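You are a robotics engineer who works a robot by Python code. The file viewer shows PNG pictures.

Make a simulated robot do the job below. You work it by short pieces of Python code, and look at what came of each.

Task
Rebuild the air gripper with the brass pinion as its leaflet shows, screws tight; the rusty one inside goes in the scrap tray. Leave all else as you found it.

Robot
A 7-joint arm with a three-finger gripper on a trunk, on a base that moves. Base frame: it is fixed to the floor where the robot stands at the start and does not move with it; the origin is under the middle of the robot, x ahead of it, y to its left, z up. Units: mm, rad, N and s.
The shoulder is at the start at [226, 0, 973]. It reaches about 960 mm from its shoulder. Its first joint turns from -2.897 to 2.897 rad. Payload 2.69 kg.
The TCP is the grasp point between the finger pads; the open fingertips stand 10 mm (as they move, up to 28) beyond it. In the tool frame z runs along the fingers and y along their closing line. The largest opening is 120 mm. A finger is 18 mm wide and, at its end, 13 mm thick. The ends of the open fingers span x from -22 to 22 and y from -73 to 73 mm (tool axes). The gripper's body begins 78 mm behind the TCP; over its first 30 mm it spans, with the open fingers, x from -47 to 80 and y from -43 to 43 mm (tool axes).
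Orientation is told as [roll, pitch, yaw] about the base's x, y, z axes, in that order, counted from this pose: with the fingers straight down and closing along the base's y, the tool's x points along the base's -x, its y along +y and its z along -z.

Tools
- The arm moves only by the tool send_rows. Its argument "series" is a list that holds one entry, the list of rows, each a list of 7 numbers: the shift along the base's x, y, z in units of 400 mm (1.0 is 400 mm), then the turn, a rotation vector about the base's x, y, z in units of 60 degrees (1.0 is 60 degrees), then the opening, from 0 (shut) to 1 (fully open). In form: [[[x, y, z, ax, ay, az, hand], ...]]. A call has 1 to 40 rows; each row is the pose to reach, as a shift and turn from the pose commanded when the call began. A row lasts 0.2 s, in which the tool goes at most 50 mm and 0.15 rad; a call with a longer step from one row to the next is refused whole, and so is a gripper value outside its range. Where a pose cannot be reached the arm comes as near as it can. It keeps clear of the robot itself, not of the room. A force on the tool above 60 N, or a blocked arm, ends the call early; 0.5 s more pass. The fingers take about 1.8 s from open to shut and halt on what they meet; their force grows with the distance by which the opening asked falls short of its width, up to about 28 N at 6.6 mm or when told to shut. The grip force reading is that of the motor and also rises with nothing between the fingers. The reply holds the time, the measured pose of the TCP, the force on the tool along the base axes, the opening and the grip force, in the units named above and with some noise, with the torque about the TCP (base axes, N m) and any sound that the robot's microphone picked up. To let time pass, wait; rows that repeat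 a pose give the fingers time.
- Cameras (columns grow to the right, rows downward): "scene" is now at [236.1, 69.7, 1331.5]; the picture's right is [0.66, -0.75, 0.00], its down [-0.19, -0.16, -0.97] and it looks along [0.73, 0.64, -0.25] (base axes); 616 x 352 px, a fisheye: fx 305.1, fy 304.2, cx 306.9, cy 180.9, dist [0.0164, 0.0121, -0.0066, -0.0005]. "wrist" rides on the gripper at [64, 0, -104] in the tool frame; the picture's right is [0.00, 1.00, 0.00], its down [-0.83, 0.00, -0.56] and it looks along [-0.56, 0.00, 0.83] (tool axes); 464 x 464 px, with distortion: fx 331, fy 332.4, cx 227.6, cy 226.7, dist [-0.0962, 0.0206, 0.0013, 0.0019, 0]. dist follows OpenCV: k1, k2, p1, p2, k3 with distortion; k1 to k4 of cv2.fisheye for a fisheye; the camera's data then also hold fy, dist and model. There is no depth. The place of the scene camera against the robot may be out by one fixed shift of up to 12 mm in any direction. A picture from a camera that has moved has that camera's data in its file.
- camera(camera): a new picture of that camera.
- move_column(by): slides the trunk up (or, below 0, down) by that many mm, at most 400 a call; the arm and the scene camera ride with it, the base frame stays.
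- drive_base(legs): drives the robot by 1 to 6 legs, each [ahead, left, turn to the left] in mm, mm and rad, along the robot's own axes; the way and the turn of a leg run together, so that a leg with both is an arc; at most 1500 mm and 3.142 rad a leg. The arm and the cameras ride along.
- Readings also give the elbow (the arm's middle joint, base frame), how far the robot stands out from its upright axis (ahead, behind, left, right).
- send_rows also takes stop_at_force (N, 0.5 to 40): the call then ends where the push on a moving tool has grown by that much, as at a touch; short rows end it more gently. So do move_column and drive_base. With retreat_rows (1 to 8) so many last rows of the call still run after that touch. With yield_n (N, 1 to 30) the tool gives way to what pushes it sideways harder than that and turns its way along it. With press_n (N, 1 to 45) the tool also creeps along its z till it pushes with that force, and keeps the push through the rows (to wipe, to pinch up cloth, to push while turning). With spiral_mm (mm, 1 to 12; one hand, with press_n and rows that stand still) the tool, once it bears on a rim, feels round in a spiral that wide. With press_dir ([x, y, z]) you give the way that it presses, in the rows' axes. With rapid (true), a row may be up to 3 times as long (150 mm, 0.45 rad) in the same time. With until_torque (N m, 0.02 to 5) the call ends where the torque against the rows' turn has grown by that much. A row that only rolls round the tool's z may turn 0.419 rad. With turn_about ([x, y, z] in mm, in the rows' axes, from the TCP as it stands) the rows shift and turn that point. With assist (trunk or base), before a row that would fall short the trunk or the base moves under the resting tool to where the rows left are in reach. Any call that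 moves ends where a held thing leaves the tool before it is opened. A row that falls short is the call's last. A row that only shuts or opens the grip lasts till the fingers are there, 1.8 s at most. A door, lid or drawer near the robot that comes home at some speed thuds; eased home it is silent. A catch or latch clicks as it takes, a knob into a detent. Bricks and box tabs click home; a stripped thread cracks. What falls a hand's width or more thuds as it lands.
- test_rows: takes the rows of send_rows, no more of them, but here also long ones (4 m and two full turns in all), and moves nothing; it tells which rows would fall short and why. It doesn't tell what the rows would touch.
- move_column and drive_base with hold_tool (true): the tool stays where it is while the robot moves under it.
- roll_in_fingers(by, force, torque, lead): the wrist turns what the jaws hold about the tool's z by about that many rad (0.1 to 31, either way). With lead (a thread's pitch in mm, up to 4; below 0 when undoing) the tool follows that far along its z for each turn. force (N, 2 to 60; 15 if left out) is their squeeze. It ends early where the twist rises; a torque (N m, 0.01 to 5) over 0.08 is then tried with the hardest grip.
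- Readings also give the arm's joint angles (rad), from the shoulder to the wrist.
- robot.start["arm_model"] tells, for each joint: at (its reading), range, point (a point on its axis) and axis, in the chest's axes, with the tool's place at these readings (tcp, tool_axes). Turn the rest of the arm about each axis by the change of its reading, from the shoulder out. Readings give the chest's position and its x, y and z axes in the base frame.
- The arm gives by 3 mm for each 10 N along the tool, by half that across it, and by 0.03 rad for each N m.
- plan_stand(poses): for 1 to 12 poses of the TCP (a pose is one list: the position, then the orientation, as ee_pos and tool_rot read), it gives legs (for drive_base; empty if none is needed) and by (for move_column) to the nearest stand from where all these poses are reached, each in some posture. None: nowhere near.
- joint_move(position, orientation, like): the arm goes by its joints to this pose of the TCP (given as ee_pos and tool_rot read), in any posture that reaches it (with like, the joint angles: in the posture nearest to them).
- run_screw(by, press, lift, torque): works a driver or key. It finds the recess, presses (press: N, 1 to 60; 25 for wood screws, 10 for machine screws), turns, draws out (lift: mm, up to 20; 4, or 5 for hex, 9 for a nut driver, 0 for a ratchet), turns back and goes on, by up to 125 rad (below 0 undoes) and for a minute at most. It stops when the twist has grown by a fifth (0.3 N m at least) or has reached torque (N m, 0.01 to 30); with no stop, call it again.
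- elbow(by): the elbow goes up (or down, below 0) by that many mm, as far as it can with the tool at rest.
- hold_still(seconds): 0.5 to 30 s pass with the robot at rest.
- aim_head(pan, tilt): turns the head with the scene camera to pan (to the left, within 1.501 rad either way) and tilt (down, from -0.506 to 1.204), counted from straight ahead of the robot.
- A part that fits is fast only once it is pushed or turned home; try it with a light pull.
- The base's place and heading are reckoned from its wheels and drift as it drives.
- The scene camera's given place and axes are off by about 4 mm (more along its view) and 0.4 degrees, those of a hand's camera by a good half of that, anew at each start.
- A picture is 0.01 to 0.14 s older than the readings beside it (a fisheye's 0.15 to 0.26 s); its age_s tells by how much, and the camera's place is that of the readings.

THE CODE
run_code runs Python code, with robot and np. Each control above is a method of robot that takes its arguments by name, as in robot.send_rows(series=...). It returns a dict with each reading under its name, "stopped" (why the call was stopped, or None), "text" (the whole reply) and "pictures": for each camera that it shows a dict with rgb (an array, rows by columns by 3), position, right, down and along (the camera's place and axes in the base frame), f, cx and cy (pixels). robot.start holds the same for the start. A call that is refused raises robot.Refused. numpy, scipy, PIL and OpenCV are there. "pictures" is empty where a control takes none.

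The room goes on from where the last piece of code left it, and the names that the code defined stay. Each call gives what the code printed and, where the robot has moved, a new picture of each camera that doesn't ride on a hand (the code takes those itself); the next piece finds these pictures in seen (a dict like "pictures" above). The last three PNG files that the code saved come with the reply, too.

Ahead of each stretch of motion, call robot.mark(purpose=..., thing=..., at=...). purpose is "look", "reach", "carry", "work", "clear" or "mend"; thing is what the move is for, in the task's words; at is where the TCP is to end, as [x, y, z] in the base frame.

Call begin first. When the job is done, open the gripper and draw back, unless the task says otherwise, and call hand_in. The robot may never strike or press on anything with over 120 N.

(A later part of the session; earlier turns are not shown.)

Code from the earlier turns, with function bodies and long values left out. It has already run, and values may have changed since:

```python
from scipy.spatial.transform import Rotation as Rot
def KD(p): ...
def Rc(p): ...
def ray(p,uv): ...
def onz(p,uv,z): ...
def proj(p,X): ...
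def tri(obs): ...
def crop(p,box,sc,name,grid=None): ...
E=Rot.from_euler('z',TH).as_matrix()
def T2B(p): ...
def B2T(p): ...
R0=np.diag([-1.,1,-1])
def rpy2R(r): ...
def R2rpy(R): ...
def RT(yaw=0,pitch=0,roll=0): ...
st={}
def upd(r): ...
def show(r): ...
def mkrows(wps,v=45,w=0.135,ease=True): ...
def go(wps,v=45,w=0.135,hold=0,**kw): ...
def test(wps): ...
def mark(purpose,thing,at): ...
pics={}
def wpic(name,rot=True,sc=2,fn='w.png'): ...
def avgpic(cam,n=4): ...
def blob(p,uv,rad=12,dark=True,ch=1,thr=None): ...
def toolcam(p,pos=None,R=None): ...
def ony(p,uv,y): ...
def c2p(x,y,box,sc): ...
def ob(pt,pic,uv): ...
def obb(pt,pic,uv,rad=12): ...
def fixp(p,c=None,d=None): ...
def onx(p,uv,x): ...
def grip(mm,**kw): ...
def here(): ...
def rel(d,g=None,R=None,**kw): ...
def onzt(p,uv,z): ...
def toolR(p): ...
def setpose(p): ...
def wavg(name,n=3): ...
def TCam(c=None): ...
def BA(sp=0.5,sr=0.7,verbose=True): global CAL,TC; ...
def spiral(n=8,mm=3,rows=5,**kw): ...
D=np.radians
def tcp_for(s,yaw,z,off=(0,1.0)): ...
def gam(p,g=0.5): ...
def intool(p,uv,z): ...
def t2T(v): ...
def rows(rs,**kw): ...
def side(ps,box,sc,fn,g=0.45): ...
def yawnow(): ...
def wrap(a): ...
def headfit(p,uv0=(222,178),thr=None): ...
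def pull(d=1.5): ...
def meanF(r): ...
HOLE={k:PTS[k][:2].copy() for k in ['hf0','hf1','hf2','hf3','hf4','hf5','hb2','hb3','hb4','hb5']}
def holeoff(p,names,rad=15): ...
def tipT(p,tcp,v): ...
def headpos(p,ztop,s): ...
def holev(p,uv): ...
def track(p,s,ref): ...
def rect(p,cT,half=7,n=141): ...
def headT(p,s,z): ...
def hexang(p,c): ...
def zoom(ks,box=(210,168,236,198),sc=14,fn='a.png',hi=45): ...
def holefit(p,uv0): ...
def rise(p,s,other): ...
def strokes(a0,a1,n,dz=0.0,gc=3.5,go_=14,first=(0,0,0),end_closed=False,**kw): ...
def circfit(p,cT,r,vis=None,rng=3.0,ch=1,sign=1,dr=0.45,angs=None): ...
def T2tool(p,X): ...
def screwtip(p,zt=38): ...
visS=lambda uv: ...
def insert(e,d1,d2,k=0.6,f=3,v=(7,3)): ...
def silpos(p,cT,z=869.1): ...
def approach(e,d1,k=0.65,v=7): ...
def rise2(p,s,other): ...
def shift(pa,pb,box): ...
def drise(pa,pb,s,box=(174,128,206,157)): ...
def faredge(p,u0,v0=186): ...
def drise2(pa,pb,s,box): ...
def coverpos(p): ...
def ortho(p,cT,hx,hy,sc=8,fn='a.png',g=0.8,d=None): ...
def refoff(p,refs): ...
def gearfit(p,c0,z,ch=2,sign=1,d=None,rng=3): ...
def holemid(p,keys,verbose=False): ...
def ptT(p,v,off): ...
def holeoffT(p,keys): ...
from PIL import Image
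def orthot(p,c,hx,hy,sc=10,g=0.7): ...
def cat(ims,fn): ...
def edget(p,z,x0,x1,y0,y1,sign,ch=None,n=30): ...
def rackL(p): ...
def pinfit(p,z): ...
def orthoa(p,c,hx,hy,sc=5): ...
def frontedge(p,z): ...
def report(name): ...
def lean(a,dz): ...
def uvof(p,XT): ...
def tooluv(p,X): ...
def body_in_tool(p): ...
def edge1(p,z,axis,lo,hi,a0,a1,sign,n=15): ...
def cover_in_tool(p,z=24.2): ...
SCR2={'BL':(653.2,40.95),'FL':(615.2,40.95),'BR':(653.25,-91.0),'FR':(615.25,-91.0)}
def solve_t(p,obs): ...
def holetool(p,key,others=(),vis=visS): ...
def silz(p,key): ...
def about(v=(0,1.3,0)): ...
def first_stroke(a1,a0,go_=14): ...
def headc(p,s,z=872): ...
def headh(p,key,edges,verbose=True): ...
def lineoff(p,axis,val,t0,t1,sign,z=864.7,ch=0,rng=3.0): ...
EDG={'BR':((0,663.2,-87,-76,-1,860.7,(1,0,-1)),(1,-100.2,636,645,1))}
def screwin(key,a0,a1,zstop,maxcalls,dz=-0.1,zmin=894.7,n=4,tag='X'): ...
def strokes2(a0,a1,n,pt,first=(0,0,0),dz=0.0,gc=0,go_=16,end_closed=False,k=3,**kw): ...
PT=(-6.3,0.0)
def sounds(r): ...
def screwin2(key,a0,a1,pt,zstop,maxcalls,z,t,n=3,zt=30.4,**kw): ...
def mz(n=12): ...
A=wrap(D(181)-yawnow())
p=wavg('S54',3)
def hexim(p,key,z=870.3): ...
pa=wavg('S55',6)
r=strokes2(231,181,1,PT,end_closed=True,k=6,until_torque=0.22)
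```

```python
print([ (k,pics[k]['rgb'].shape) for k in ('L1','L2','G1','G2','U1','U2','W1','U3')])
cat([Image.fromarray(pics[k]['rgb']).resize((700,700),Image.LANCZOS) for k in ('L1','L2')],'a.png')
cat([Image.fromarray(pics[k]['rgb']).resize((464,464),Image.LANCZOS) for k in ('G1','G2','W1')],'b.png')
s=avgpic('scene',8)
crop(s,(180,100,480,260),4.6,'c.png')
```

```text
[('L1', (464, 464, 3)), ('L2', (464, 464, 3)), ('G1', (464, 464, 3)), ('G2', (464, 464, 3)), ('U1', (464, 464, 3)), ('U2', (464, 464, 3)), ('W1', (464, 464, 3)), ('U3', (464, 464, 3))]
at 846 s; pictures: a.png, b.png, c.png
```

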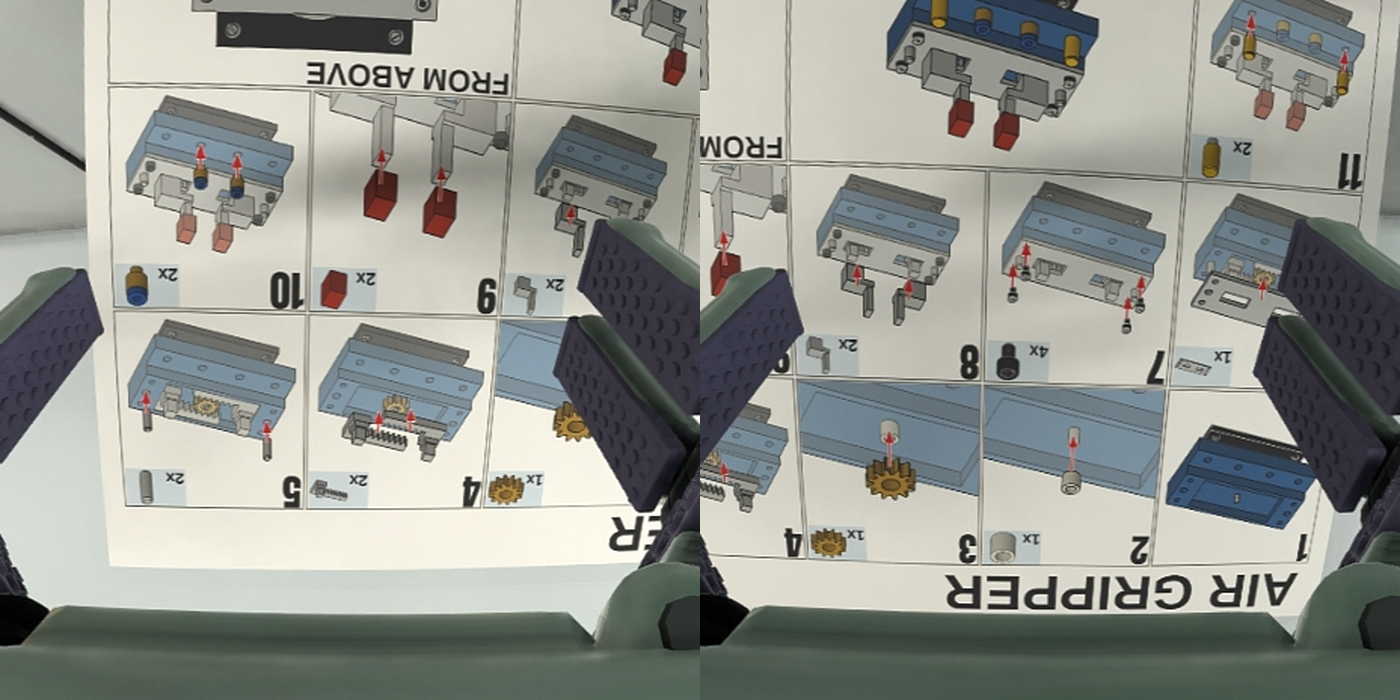

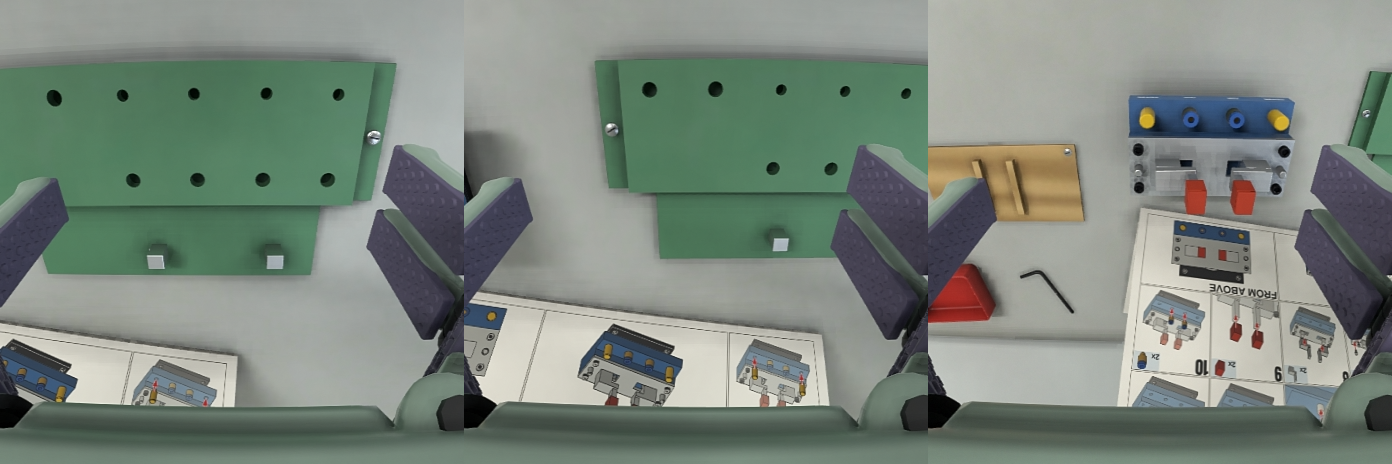

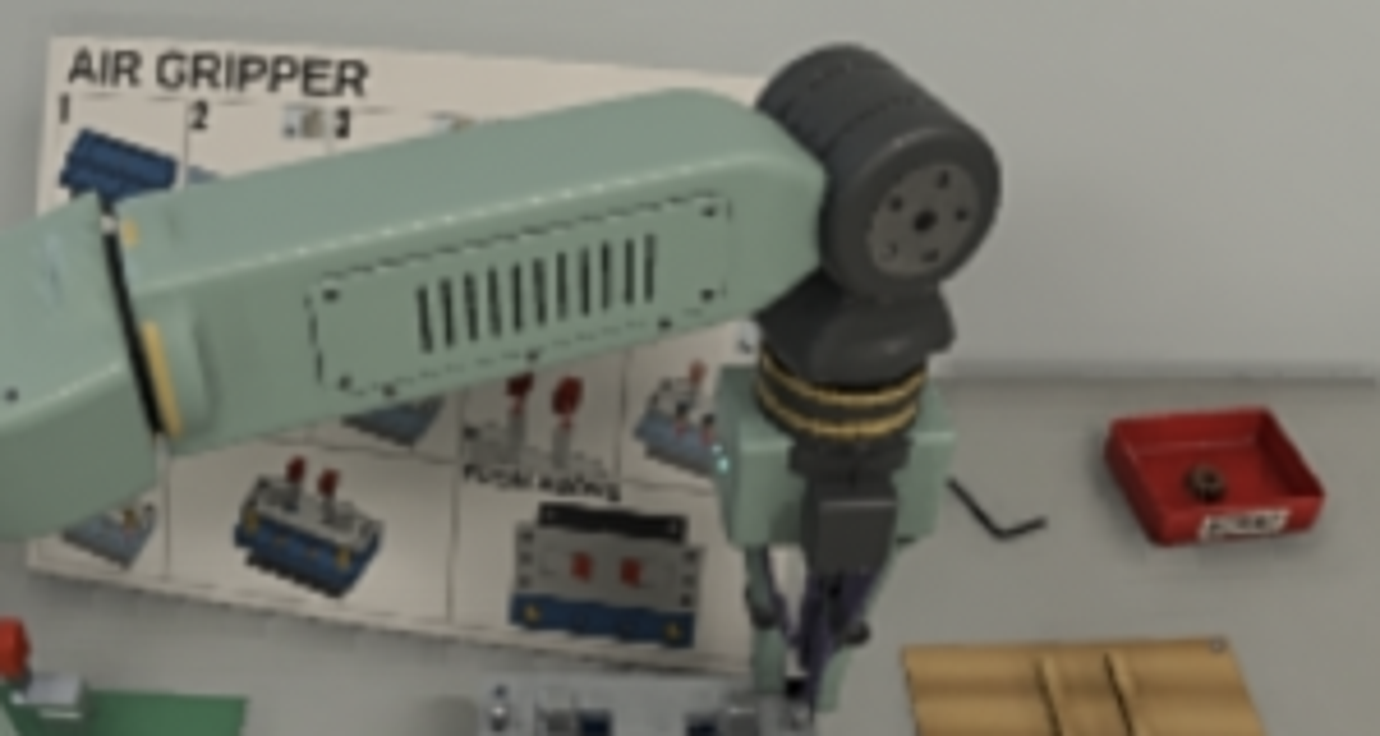

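```python
r=strokes2(218,189.5,0,PT)
p=wavg('S57',6); z,t=headh(p,'BR',EDG['BR'])
f=t2T((t[0]-0.0,t[1]-1.3,0)); f[2]=0.0
print(f)
A=D(190-218)
rs=[(f[0]*0.5,f[1]*0.5,0,0,16),(f[0],f[1],0,0,16),(f[0],f[1],0,0,16),(f[0],f[1],0,0,0)]+[(f[0],f[1],0,A*(j+1)/5,0) for j in range(5)]
r=rows(rs,turn_about=about(),until_torque=0.3); show(r)
p=wavg('S58',6)
side([pics['S57'],p],(130,120,280,260),4.6,'a.png',0.5)
```

```text
off [ 1.64 -0.76] head top 870.68 lat -0.12 axis in tool [-6.56  0.52 29.62]
[-5.67 -3.39  0.  ]
t 850.0 T [652.8 -90.1 895. ] rpy [-0.005  0.001 -2.963] F [-0.6  2.8 -0.8] M [0.08 0.01 0.12] w 5.8 g 27.4 stop None
   > joints allow a turn about the tool's z of: [4.363, -1.745]
   q [-0.803, 1.782, 1.452, 2.005, 1.33, 1.592, -1.389] elb [ 494.  234. 1113.]
at 850 s; pictures: scene, a.png
```

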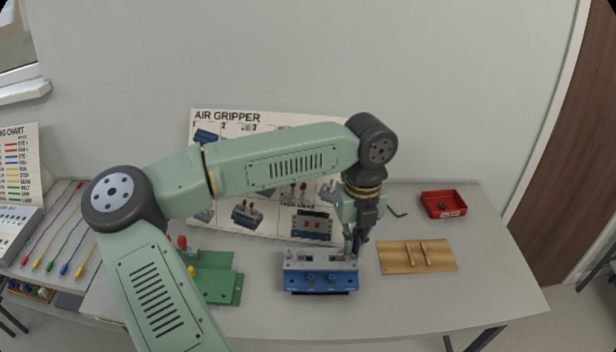

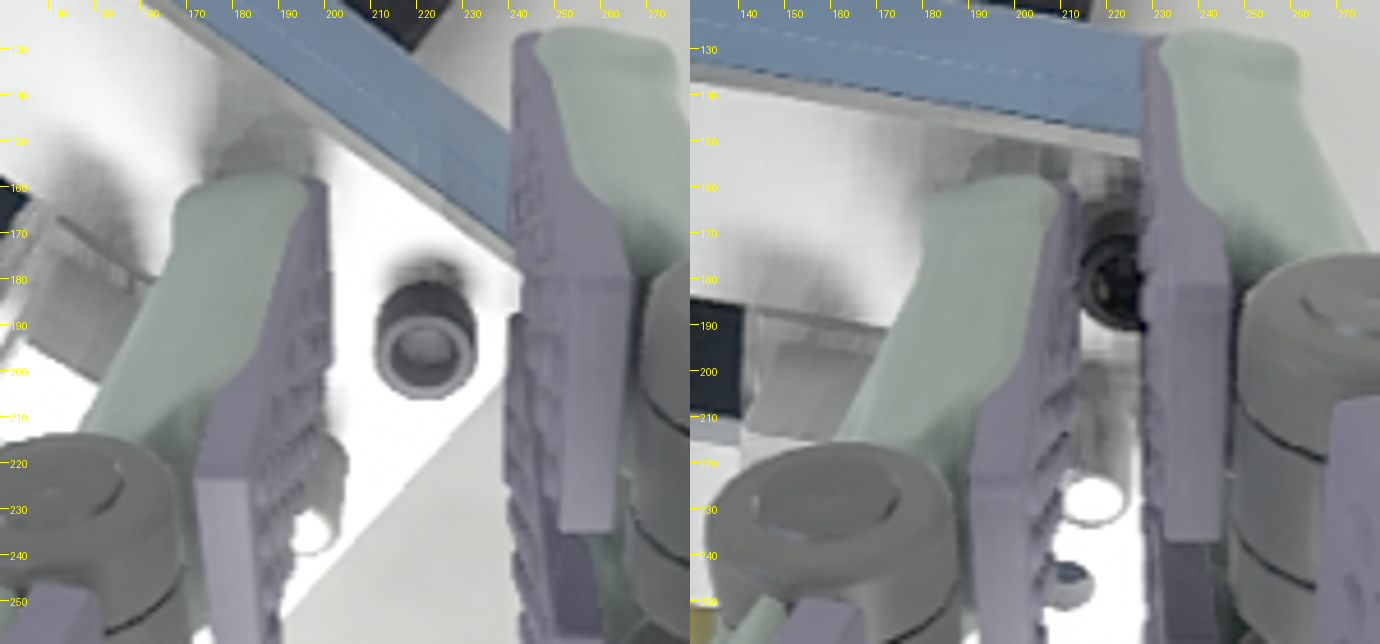

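```python
mark('clear','cover screw',(652.5,-90,915))
r=rows([(0,0,0,0,16)])
r=go([((652.5,-90.3,914.4),None,16)],v=12)
p=wavg('S59',6)
ed=((0,663.2,-92,-76,-1,860.7,(1,0,-1)),(1,-100.2,607,615,1))
headh(p,'BR',ed); headh(pics['S39'],'BR',ed)
side([pics['S39'],p],(180,115,260,240),7,'a.png',0.5)
cat([hexim(pics[k],'BR') for k in ('S39','S59','S57','S40')],'b.png')
```

```text
t 851.9 T [653.9 -89.9 913.9] rpy [ 0.003 -0.003 -2.974] F [-0.6 -1.3  0. ] M [ 0.01  0.01 -0.05] w 16.0 g 0.1 stop None
   > joints allow a turn about the tool's z of: [4.363, -1.745]
   q [-0.803, 1.794, 1.41, 1.986, 1.299, 1.621, -1.368] elb [ 490.  234. 1124.]
off [-0.04  0.28] head top 871.21 lat 0.17 axis in tool [-0.68  0.48 49.75]
off [ 0.48 -0.04] head top 871.77 lat -0.11 axis in tool [ 1.08  0.13 50.1 ]
at 852 s; pictures: scene, a.png, b.png
```

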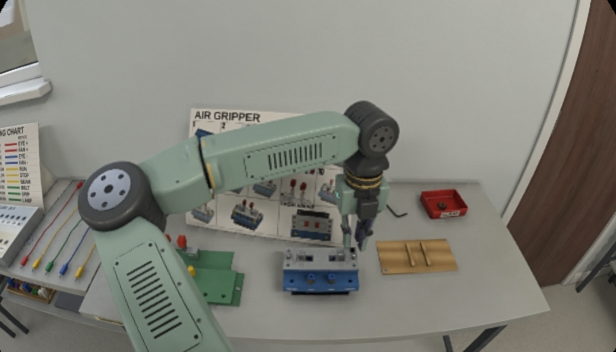

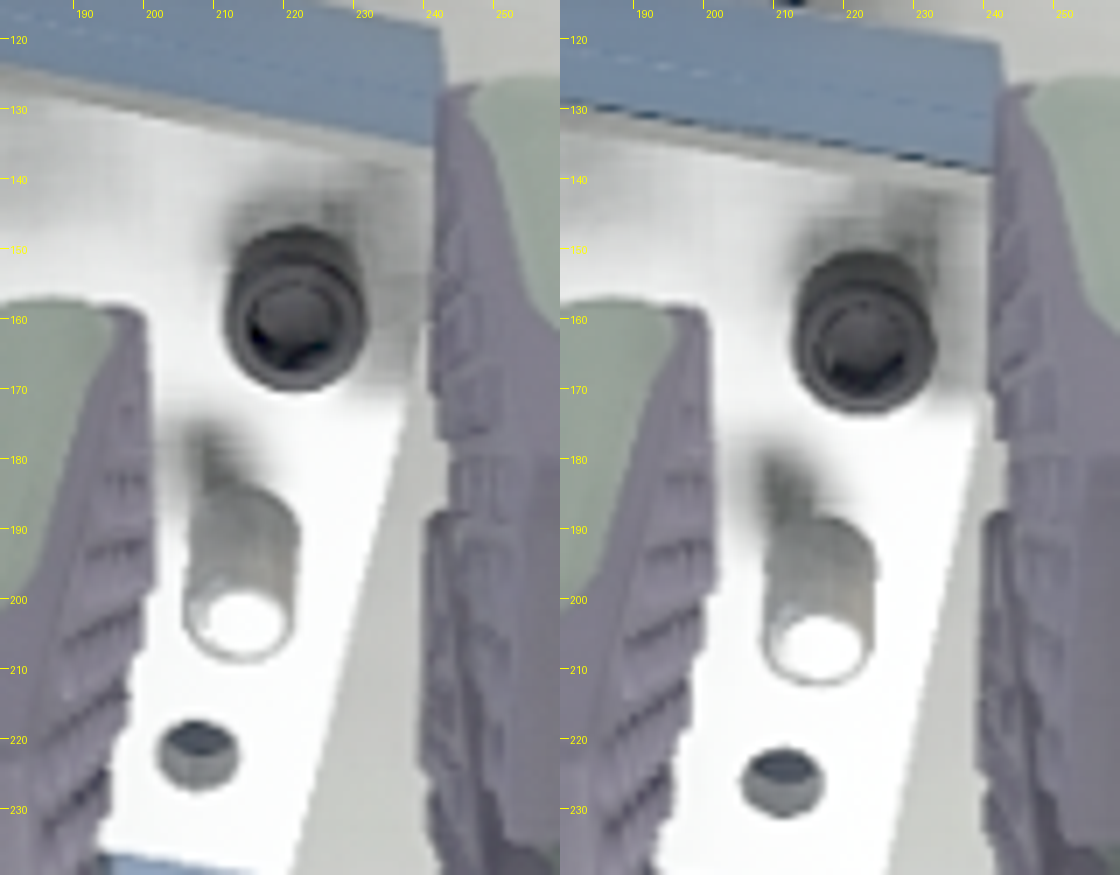

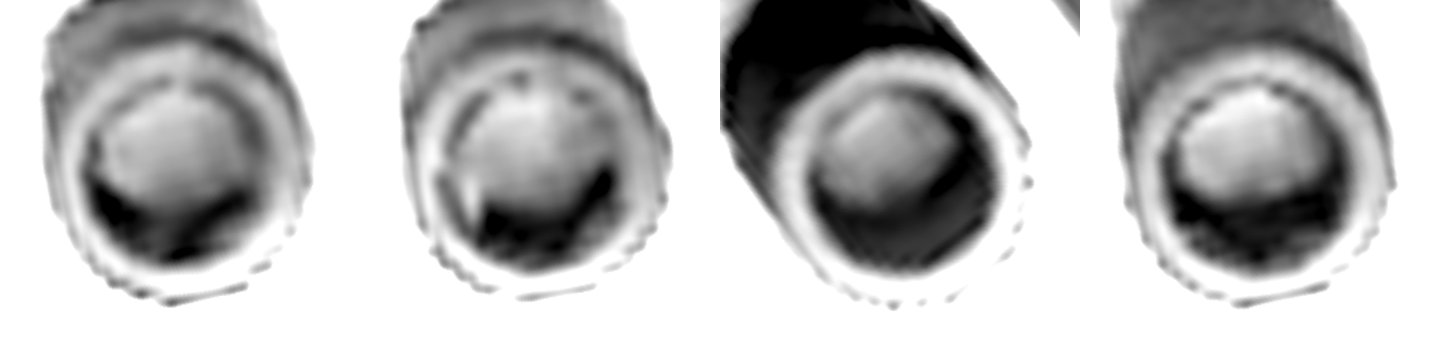

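```python
def headc2(p,s,z):
    y=Rot.from_matrix(E.T@p['Rt']@R0).as_euler('xyz')[2]
    c,sc=circfit(p,(s[0],s[1],z),4.95,ch=1,rng=4,angs=y+np.linspace(-1.5,1.5,44)); return T2tool(p,c),sc
def fetch_above(hole,yaw,via):
    y=D(yaw); tg=tcp_for(HOLE[hole],y,841.8,(0.0,1.3)); mark('reach','cover screw',tg)
    wps=via+[((tg[0],tg[1]-25,912),RT(y),16),((tg[0],tg[1],885),RT(y),16),((tg[0],tg[1],858),RT(y),16)]
    r=go(wps,v=[25]+[48]*(len(via))+[30,15])
    p=wavg('H'+hole,3); a,sc=headc2(p,HOLE[hole],817.0); print('head in tool',a.round(2),round(sc,2)); return p,a
print(headc2(pics['H13'],HOLE['hf5'],817.0),headc2(pics['H14'],HOLE['hf5'],817.0))
p,a=fetch_above('hf4',170,[((650,-85,938),RT(D(188)),16),((605,130,945),RT(D(178)),16)])
side([pics['H13'],p],(160,100,300,260),4,'a.png',0.6)
```

```text
(array([-0.02,  0.36, 43.45]), np.float64(0.4710122825572671)) (array([ 1.06,  0.82, 25.22]), np.float64(0.3693766513817799))
t 855.4 T [567.9 336.5 858.5] rpy [0.002 0.005 2.97 ] F [ 0.4  0.1 -0.4] M [ 0.05  0.04 -0.01] w 16.0 g 0.0 stop None
   > joints allow a turn about the tool's z of: [2.967, -2.967]
   q [-1.712, 1.625, 1.452, 1.888, 1.484, 1.662, -0.007] elb [ 207.  364. 1057.]
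head in tool [ 0.13  1.38 41.53] 0.5
at 855 s; pictures: scene, a.png
```

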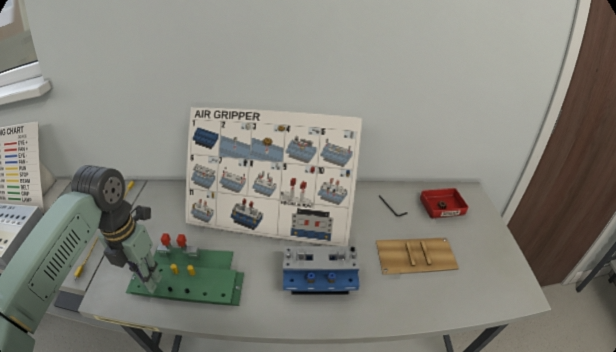

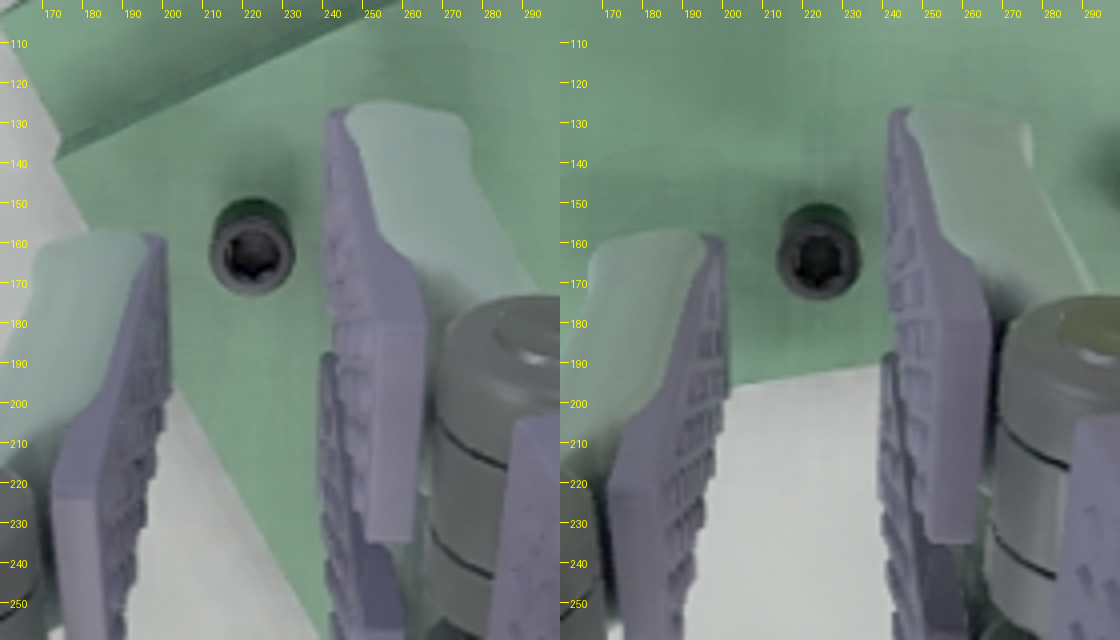

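```python
def fetch_take(a,hole,key,yaw):
    d=t2T(((a[0]-0.0)*0.6,(a[1]-1.3)*0.6,0)); d[2]=0
    r=go([(here()+d+[0,0,-(a[2]-25.0)],None,15)],v=8,stop_at_force=3)
    p=wavg('Hb'+hole,3); print(headc2(p,HOLE[hole],817.0))
    r=grip(0)
    tg=tcp_for(SCR2[key],D(yaw),898.5,(0.0,1.5)); mark('carry','cover screw',tg)
    h=here(); r=go([(h+[0,0,14],None,None)],v=8)
    p0=wavg('Hc'+hole,3); side([p,pics['H15'],p0],(160,100,300,260),3.3,'a.png',0.6); return h,tg
h,tg=fetch_take(a,'hf4','FR',170)
```

```text
t 856.9 T [567.2 335.8 842.5] rpy [0.002 0.005 2.97 ] F [-0.   0.2 -0.3] M [ 0.01 -0.03  0.02] w 16.0 g 0.0 stop None
   > joints allow a turn about the tool's z of: [2.967, -2.967]
   q [-1.714, 1.606, 1.48, 1.897, 1.51, 1.641, -0.007] elb [ 207.  364. 1048.]
(array([ 1.88,  0.87, 25.72]), np.float64(0.3865643747658092))
t 857.6 T [567.2 335.8 842.6] rpy [0.002 0.005 2.97 ] F [ 0.6 -0.1 -0.1] M [ 0.   -0.03  0.01] w 5.4 g 26.8 stop None
   > mean force: [0.19, -0.22, 0.16]
   > joints allow a turn about the tool's z of: [2.967, -2.967]
   q [-1.714, 1.606, 1.48, 1.897, 1.508, 1.641, -0.007] elb [ 207.  364. 1048.]
t 858.7 T [569.  335.2 857.1] rpy [0.002 0.005 2.97 ] F [ 0.3 -0.9  0. ] M [-0.03 -0.01  0.03] w 5.4 g 26.9 stop None
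   > joints allow a turn about the tool's z of: [2.967, -2.967]
   q [-1.71, 1.623, 1.457, 1.892, 1.485, 1.656, -0.01] elb [ 210.  364. 1056.]
at 859 s; pictures: scene, a.png
```

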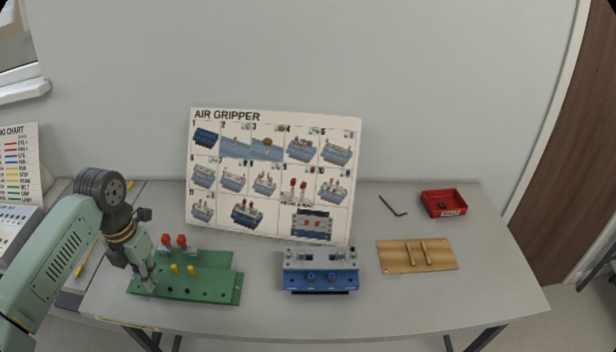

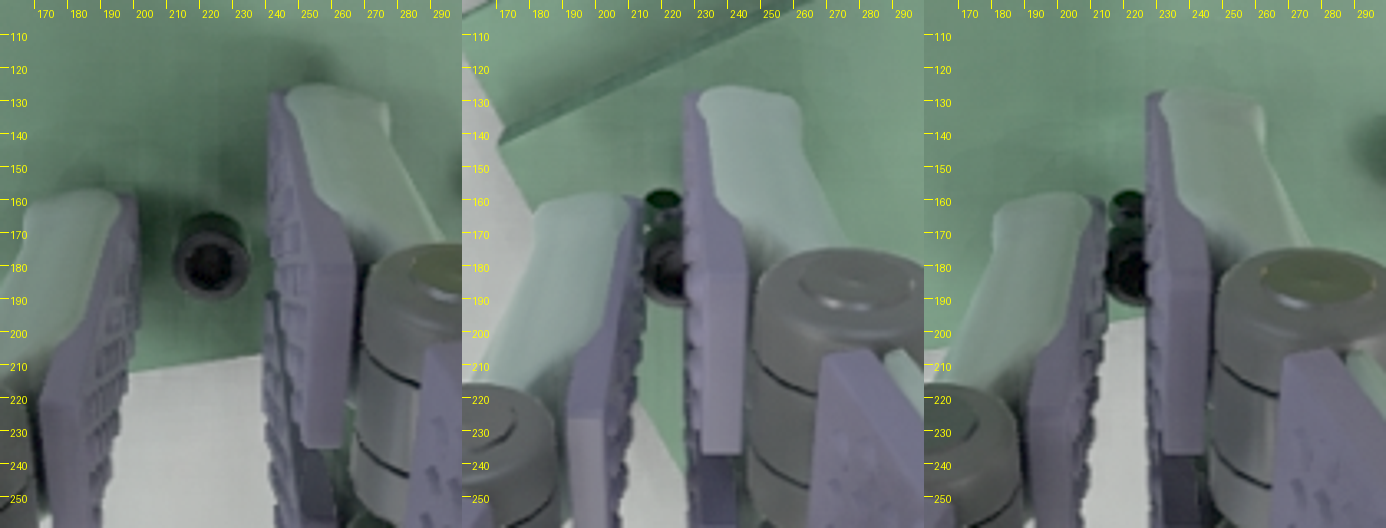

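```python
def carry_to(h,tg,yaw,via):
    y=D(yaw)
    wps=[(h+[2,-15,65],None,None)]+via+[((tg[0],tg[1]+12,938),RT(y),None),((tg[0],tg[1],927),RT(y),None),((tg[0],tg[1],914),RT(y),None)]
    return go(wps,v=[30]+[48]*len(via)+[45,15,7])
r=carry_to(h,tg,170,[((590,100,942),RT(D(170)),None)])
p=wavg('S60',3)
side([p],(110,80,330,300),4.2,'a.png',0.7)
```

```text
t 862.4 T [614.4 -88.5 913.4] rpy [-0.004 -0.004  2.963] F [ 0.4  0.5 -0.2] M [-0.01 -0.03  0.03] w 5.4 g 26.9 stop None
   > joints allow a turn about the tool's z of: [4.189, -1.92]
   q [-0.866, 1.894, 1.433, 2.112, 1.223, 1.525, -1.075] elb [ 473.  242. 1153.]
at 862 s; pictures: scene, a.png
```

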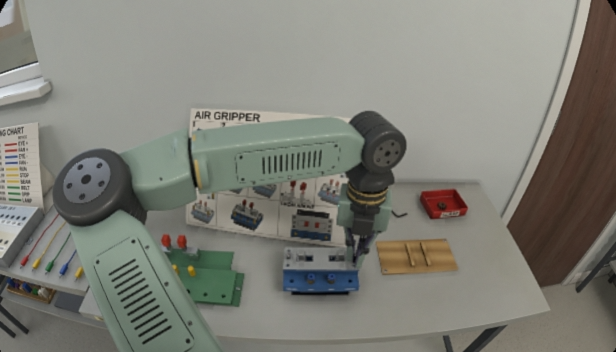

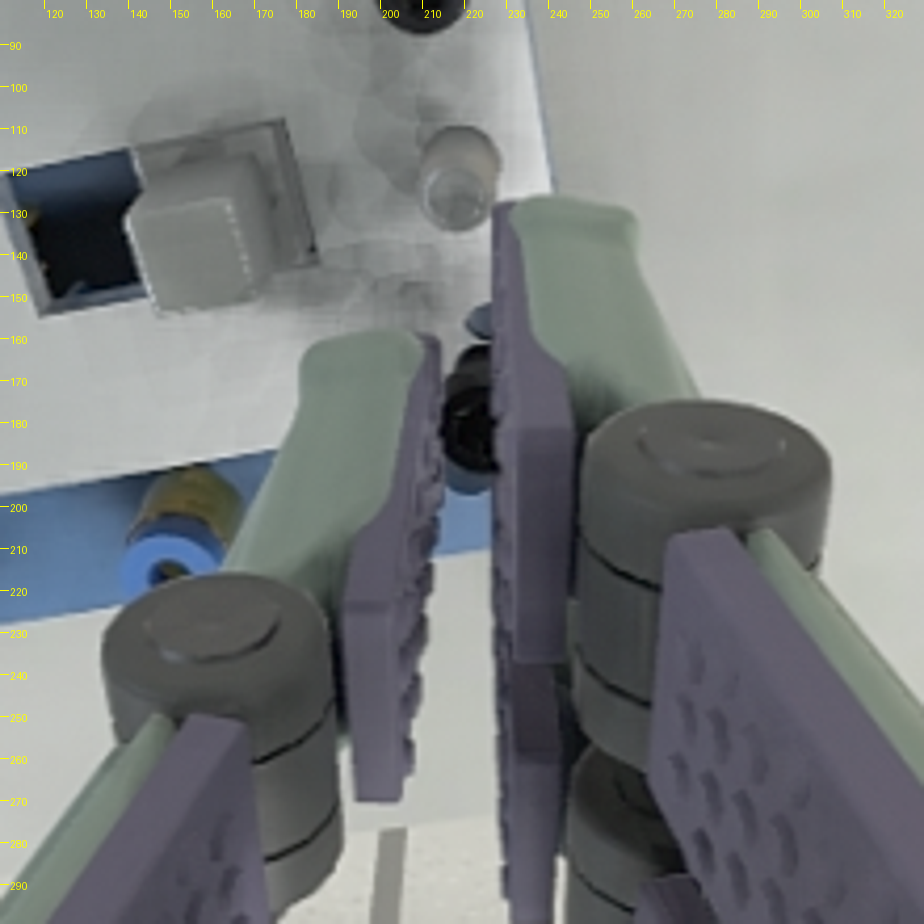

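```python
a=holetool(p,'FR',[((653.25,-91.0,870.2),4.95,1,1)])
cat([orthot(p,(0,1,38.3),10,8,30,0.6),orthot(p,(0,1,24.8),10,8,30,0.6),orthot(p,(0,1,49.0),10,8,30,0.8)],'a.png')
cat([ortho(p,(634,-75,864.7),35,40,12,None,1.0)],'b.png')
```

```text
plain [ 0.91  2.81 48.66] 0.14 shift [-0.85 -0.4  -1.02] res 0.24 hole in tool [ 0.33  2.59 49.68]
at 862 s; pictures: a.png, b.png
```

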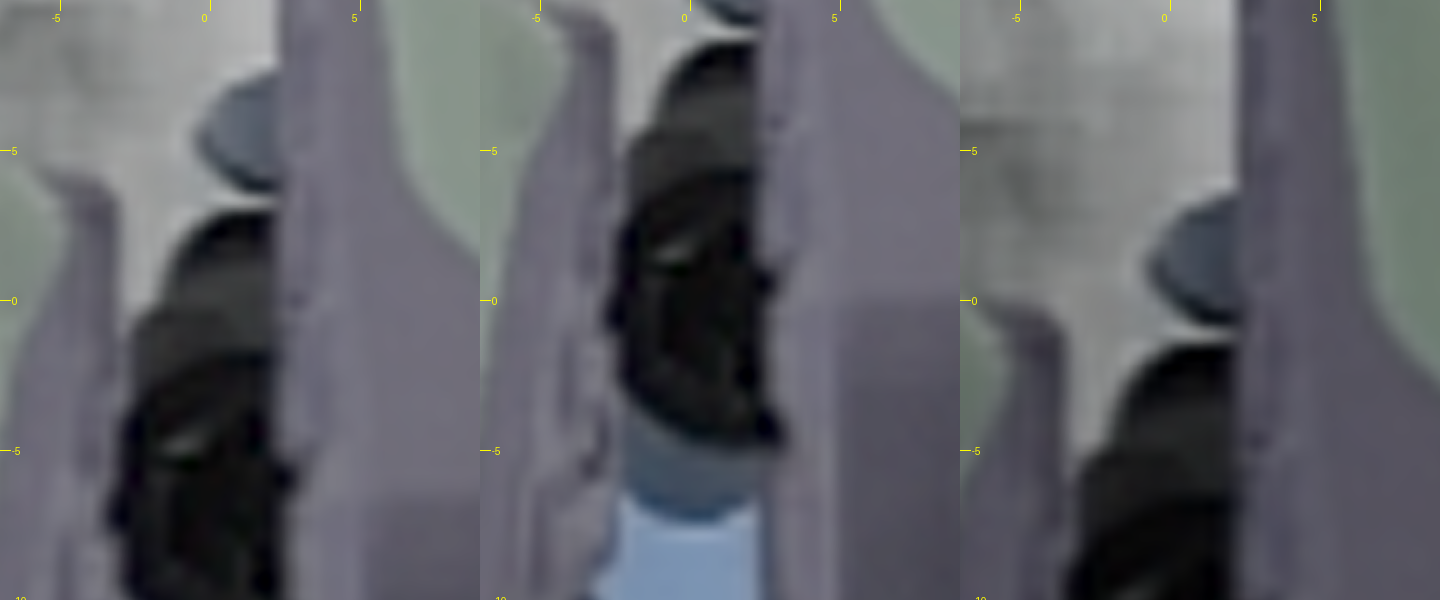

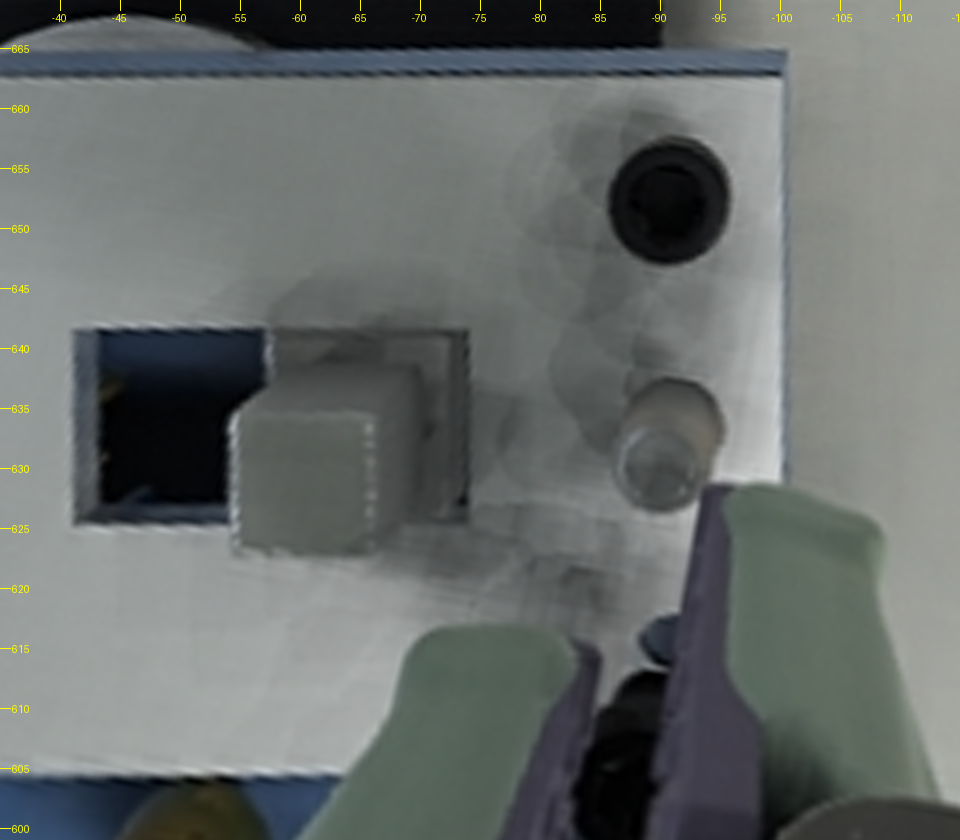

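```python
def edgesolve(p,eds,ref=None):
    """room shift (bench axes) from straight cover edges; ref: their offsets in a picture whose shift is known"""
    cam=B2T(fixp(p)['position']); A=[];b=[]; offs=[]
    for i,e in enumerate(eds):
        o=lineoff(p,*e); offs.append(o); ax=e[0]; z=e[5] if len(e)>5 else 864.7
        row=np.zeros(3); row[ax]=1; row[2]=(e[1]-cam[ax])/(cam[2]-z); A.append(row); b.append(o-(0 if ref is None else ref[i]))
    A=np.array(A); b=np.array(b); t=np.linalg.lstsq(np.vstack([A,[0,0,0.05]]),np.r_[b,0],rcond=None)[0]
    return t,b-A@t,np.array(offs),A
ER=[(0,663.0,-95,-60,-1,864.7,0,2),(0,605.0,-60,-40,1,864.7,0,2),(1,-100.0,635,660,1,864.7,0,2),(1,-41.4,628,640,1,864.7,0,1.5),(0,642.1,-55,-44,1,864.7,0,2),(0,626.1,-53,-44,-1,864.7,0,1.2)]
t0,res,offs,A=edgesolve(p,ER); print(t0.round(2),res.round(2),offs.round(2),T2tool(p,np.array([*SCR2['FR'],864.7])+t0))
r=approach((0.2,1.1),8.3,k=0.6,v=4)
p=wavg('S61',3)
t1,res,offs,A=edgesolve(p,ER); print(t1.round(2),res.round(2),offs.round(2),T2tool(p,np.array([*SCR2['FR'],864.7])+t1))
side([p],(110,60,330,280),4.2,'a.png',0.7)
```

```text
[-0.33 -0.2   1.06] [-0.03  0.15 -0.06  0.06  0.08 -0.2 ] [-0.44 -0.68 -0.24  0.3  -0.48 -0.88] [ 0.79  2.3  47.6 ]
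t 863.6 T [614.8 -89.5 904.3] rpy [-0.004 -0.002  2.963] F [ 0.9 -0.1 -0.2] M [ 0.03 -0.02  0.01] w 5.4 g 27.1 stop None
   > joints allow a turn about the tool's z of: [4.189, -1.92]
   q [-0.86, 1.885, 1.452, 2.119, 1.239, 1.511, -1.08] elb [ 476.  242. 1151.]
[0.39 0.06 0.62] [-0.06  0.16 -0.08  0.08  0.07 -0.17] [0.28 0.24 0.   0.42 0.32 0.  ] [ 0.39  1.16 39.04]
at 864 s; pictures: scene, a.png
```

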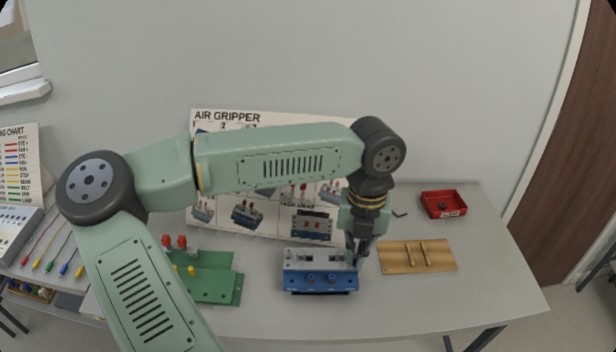

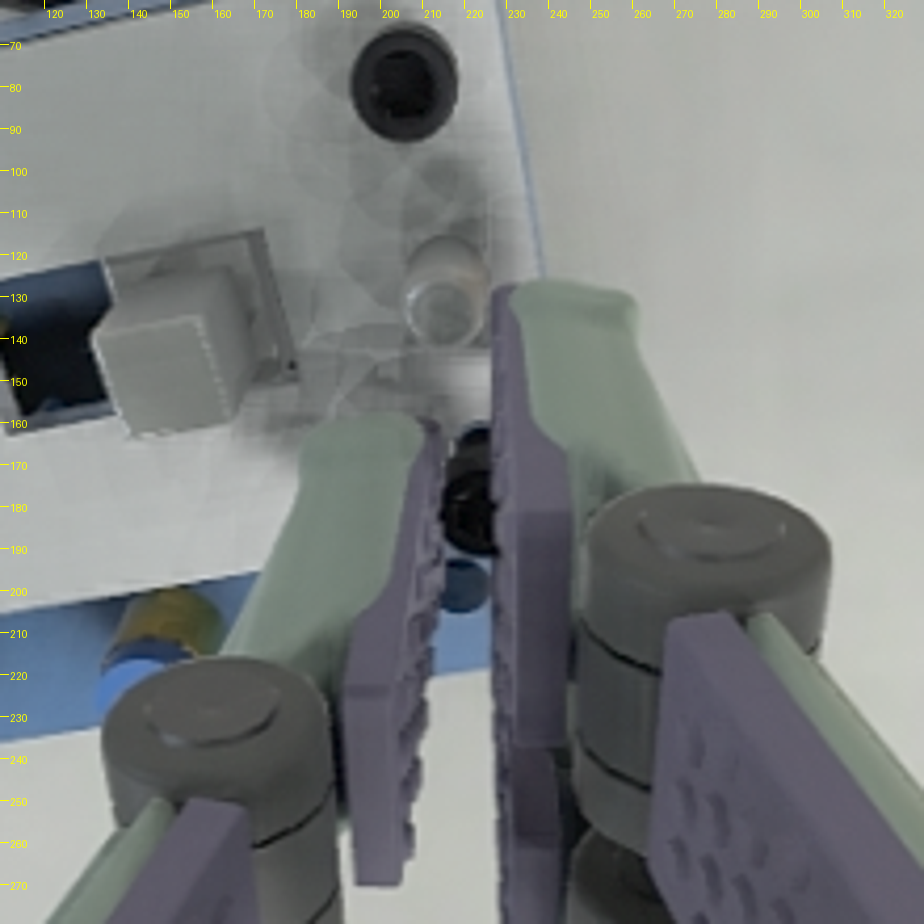

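```python
r=go([(here()+np.array([0,0,-7.8]),None,None)],v=2,stop_at_force=3)
p=wavg('S62',3)
t1,res,offs,A=edgesolve(p,ER); print(t1.round(2),res.round(2),offs.round(2),T2tool(p,np.array([*SCR2['FR'],864.7])+t1))
side([p],(110,60,330,280),4.2,'a.png',0.7)
```

```text
t 865.4 T [616.8 -89.3 898.9] rpy [-0.003 -0.002  2.963] F [0.5 1.2 0.1] M [-0.01 -0.05  0.04] w 5.4 g 26.8 stop stopped in row 6: the force on the tool changed by as much as was asked; the commanded pose now lies on the row's line, as far along as the tool got
   > joints allow a turn about the tool's z of: [4.189, -1.92]
   > stopped in row 6: the force on the tool changed by as much as was asked; the commanded pose now lies on the row's line, as far along as the tool got
   q [-0.86, 1.88, 1.464, 2.122, 1.251, 1.503, -1.082] elb [ 475.  240. 1148.]
[ 1.41 -0.27  1.12] [ 0.01  0.15 -0.04  0.04  0.03 -0.19] [ 1.32  0.96 -0.28  0.3   1.16  0.8 ] [ 0.01  1.57 33.46]
at 865 s; pictures: scene, a.png
```

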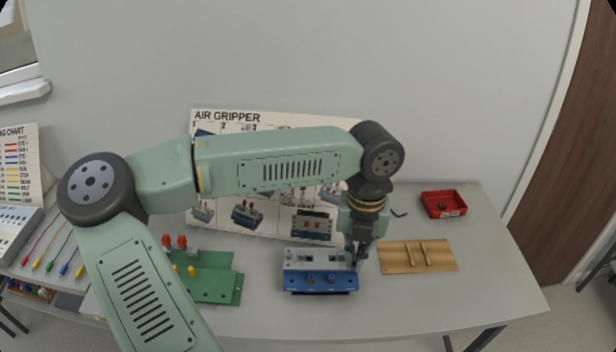

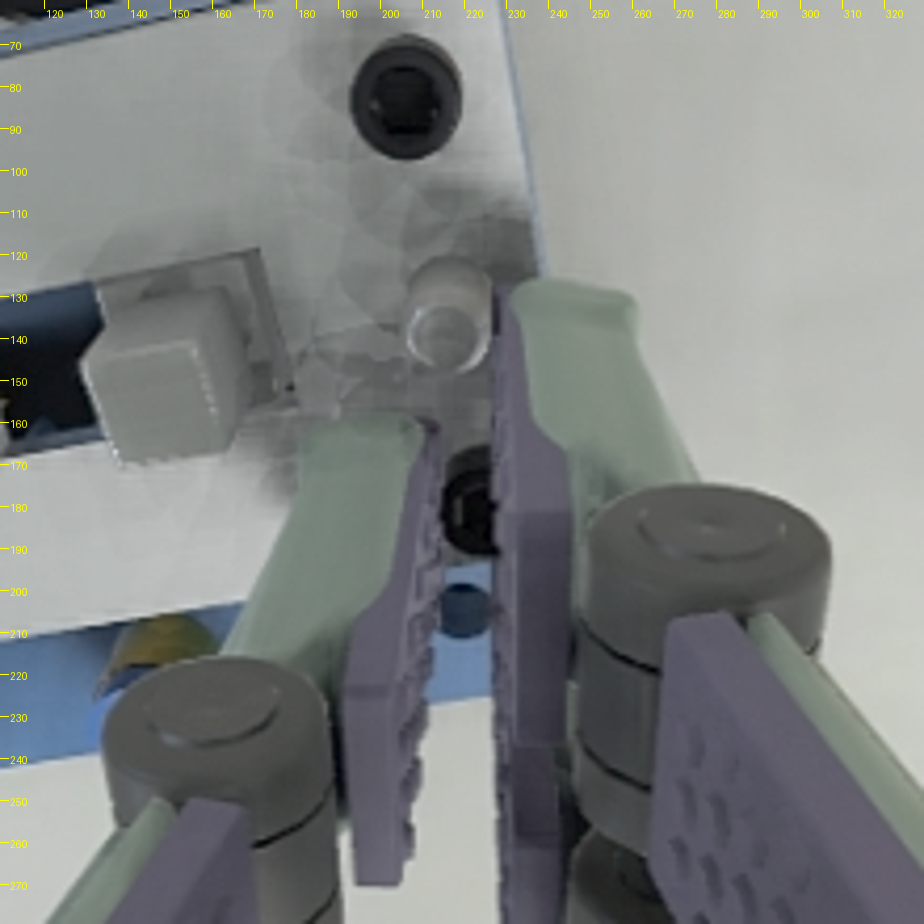

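```python
def start_screw(key,a1,a0,pt,dzs=-1.6):
    y=yawnow(); A1=wrap(D(a1)-y); A0=wrap(D(a0)-y)
    ax=np.array([0,1.5,0]); R1=st['R'].copy()
    # first stroke about the screw's axis, then the swing back with the hand's shift
    RA=Rot.from_rotvec([0,0,A0]).as_matrix()@R1
    f=E.T@(RA@(ax-np.array([pt[0],pt[1],0]))); f[2]=0
    rs=[(0,0,-0.7,0,0),(0,0,-0.8,A1*0.5,0),(0,0,-0.9,A1,0),(0,0,-0.9,A1,0),(0,0,-0.9,A1,0),(0,0,-0.9,A1,16)]
    rs+=[(0,0,-0.9,A1+(0-A1)*0.5,16),(f[0]*0.3,f[1]*0.3,-0.9+dzs*0.3,0,16),(f[0]*0.7,f[1]*0.7,-0.9+dzs*0.7,A0*0.4,16),(f[0],f[1],-0.9+dzs,A0,16),(f[0],f[1],-0.9+dzs,A0,16)]
    return show(rows(rs,turn_about=about(ax)))
mark('work','cover screw',tcp_for(SCR2['FR'],D(179),894.8,(6.3,0)))
PT=(6.3,0.0)
r=start_screw('FR',134,179,PT)
EDG['FR']=((0,605.0,-95,-87,1,864.7,0,2.5),(1,-100.0,640,660,1,864.7,0,2.5))
p=wavg('S63',3); z,t=headh(p,'FR',EDG['FR'])
side([p],(130,60,300,260),4.6,'a.png',0.6)
```

```text
Traceback (most recent call last):
  File "code209", line 13, in <module>
    r=start_screw('FR',134,179,PT)
  File "code209", line 10, in start_screw
    return show(rows(rs,turn_about=about(ax)))
                ~~~~^^^^^^^^^^^^^^^^^^^^^^^^^
  File "code46", line 7, in rows
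    r=robot.send_rows(series=[out],**kw); st['g']=out[-1][6]; return upd(r)
Refused: row 8 steps farther than a row can; nothing moved
at 865 s; pictures: scene
```

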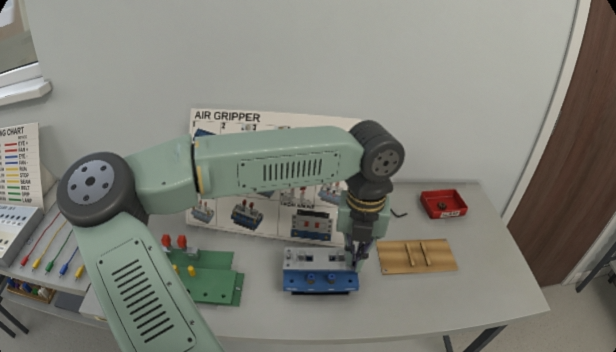

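```python
def start_screw(key,a1,a0,pt,dzs=-1.6):
    y=yawnow(); A1=wrap(D(a1)-y); A0=wrap(D(a0)-y)
    ax=np.array([0,1.5,0]); R1=st['R'].copy()
    RA=Rot.from_rotvec([0,0,A0]).as_matrix()@R1
    f=E.T@(RA@(ax-np.array([pt[0],pt[1],0]))); f[2]=0
    rs=[(0,0,-0.7,0,0),(0,0,-0.8,A1*0.5,0),(0,0,-0.9,A1,0),(0,0,-0.9,A1,0),(0,0,-0.9,A1,0),(0,0,-0.9,A1,16)]
    rs+=[(0,0,-0.9,A1*0.5,16),(0,0,-0.9,0,16)]+[(f[0]*s,f[1]*s,-0.9+dzs*s,A0*s,16) for s in (0.33,0.67,1,1)]
    return show(rows(rs,turn_about=about(ax)))
r=start_screw('FR',134,179,PT)
EDG['FR']=((0,605.0,-95,-87,1,864.7,0,2.5),(1,-100.0,640,660,1,864.7,0,2.5))
p=wavg('S63',3); z,t=headh(p,'FR',EDG['FR'])
side([p],(130,60,300,260),4.6,'a.png',0.6)
```

```text
t 868.0 T [608.3 -91.2 898.4] rpy [-0.008 -0.003  3.126] F [ 0.2  0.5 -0.1] M [-0.   -0.01  0.  ] w 15.9 g 0.1 stop None
   > joints allow a turn about the tool's z of: [4.363, -1.745]
   q [-0.862, 1.913, 1.477, 2.143, 1.23, 1.471, -1.257] elb [ 471.  241. 1161.]
off [-0.14  0.26] head top 874.21 lat 0.12 axis in tool [ 6.84 -1.07 33.82]
at 868 s; pictures: scene, a.png
```

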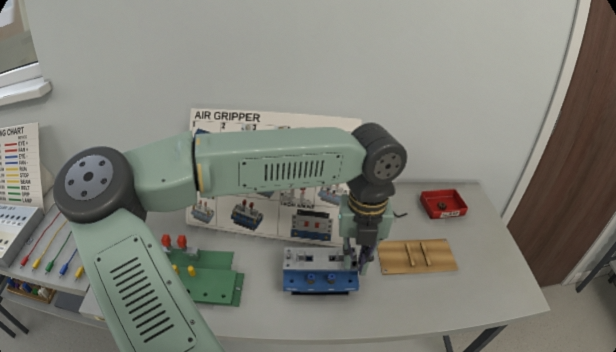

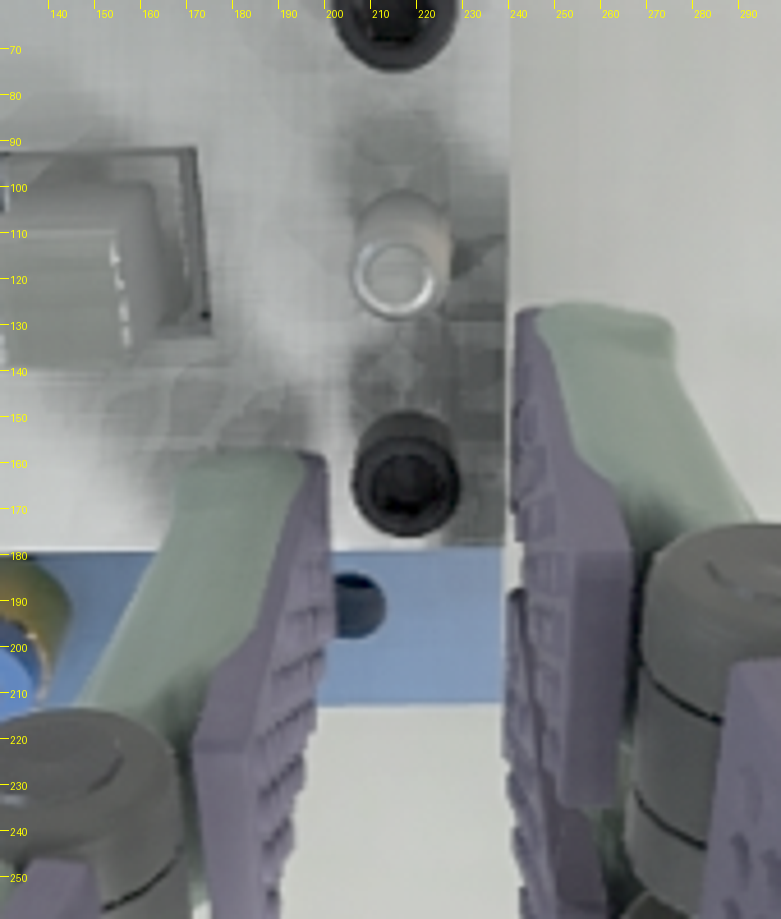

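```python
p,z,t=screwin2('FR',179,129,PT,871.0,4,z,t)
side([pics['S63'],p],(130,60,300,260),4,'a.png',0.6)
```

```text
t 877.1 ee [608.5 -92.6 896.3] F [-0.9 -0.6 -0.7] head 874.21 d 0.0 axis [ 6.58 -0.56 31.38] stop None []
t 885.4 ee [609.3 -91.3 895.2] F [ 0.2  0.  -0.3] head 874.24 d 0.03 axis [ 6.64 -0.13 30.93] stop None []
t 893.6 ee [609.6 -91.9 895.1] F [-0.2 -0.7  0. ] head 873.72 d -0.52 axis [ 6.12 -0.38 30.96] stop None []
t 903.1 ee [607.6 -92.6 895.5] F [-0.2  0.2  0.5] head 872.74 d -0.98 axis [ 7.12 -0.7  31.17] stop None []
at 903 s; pictures: scene, a.png
```

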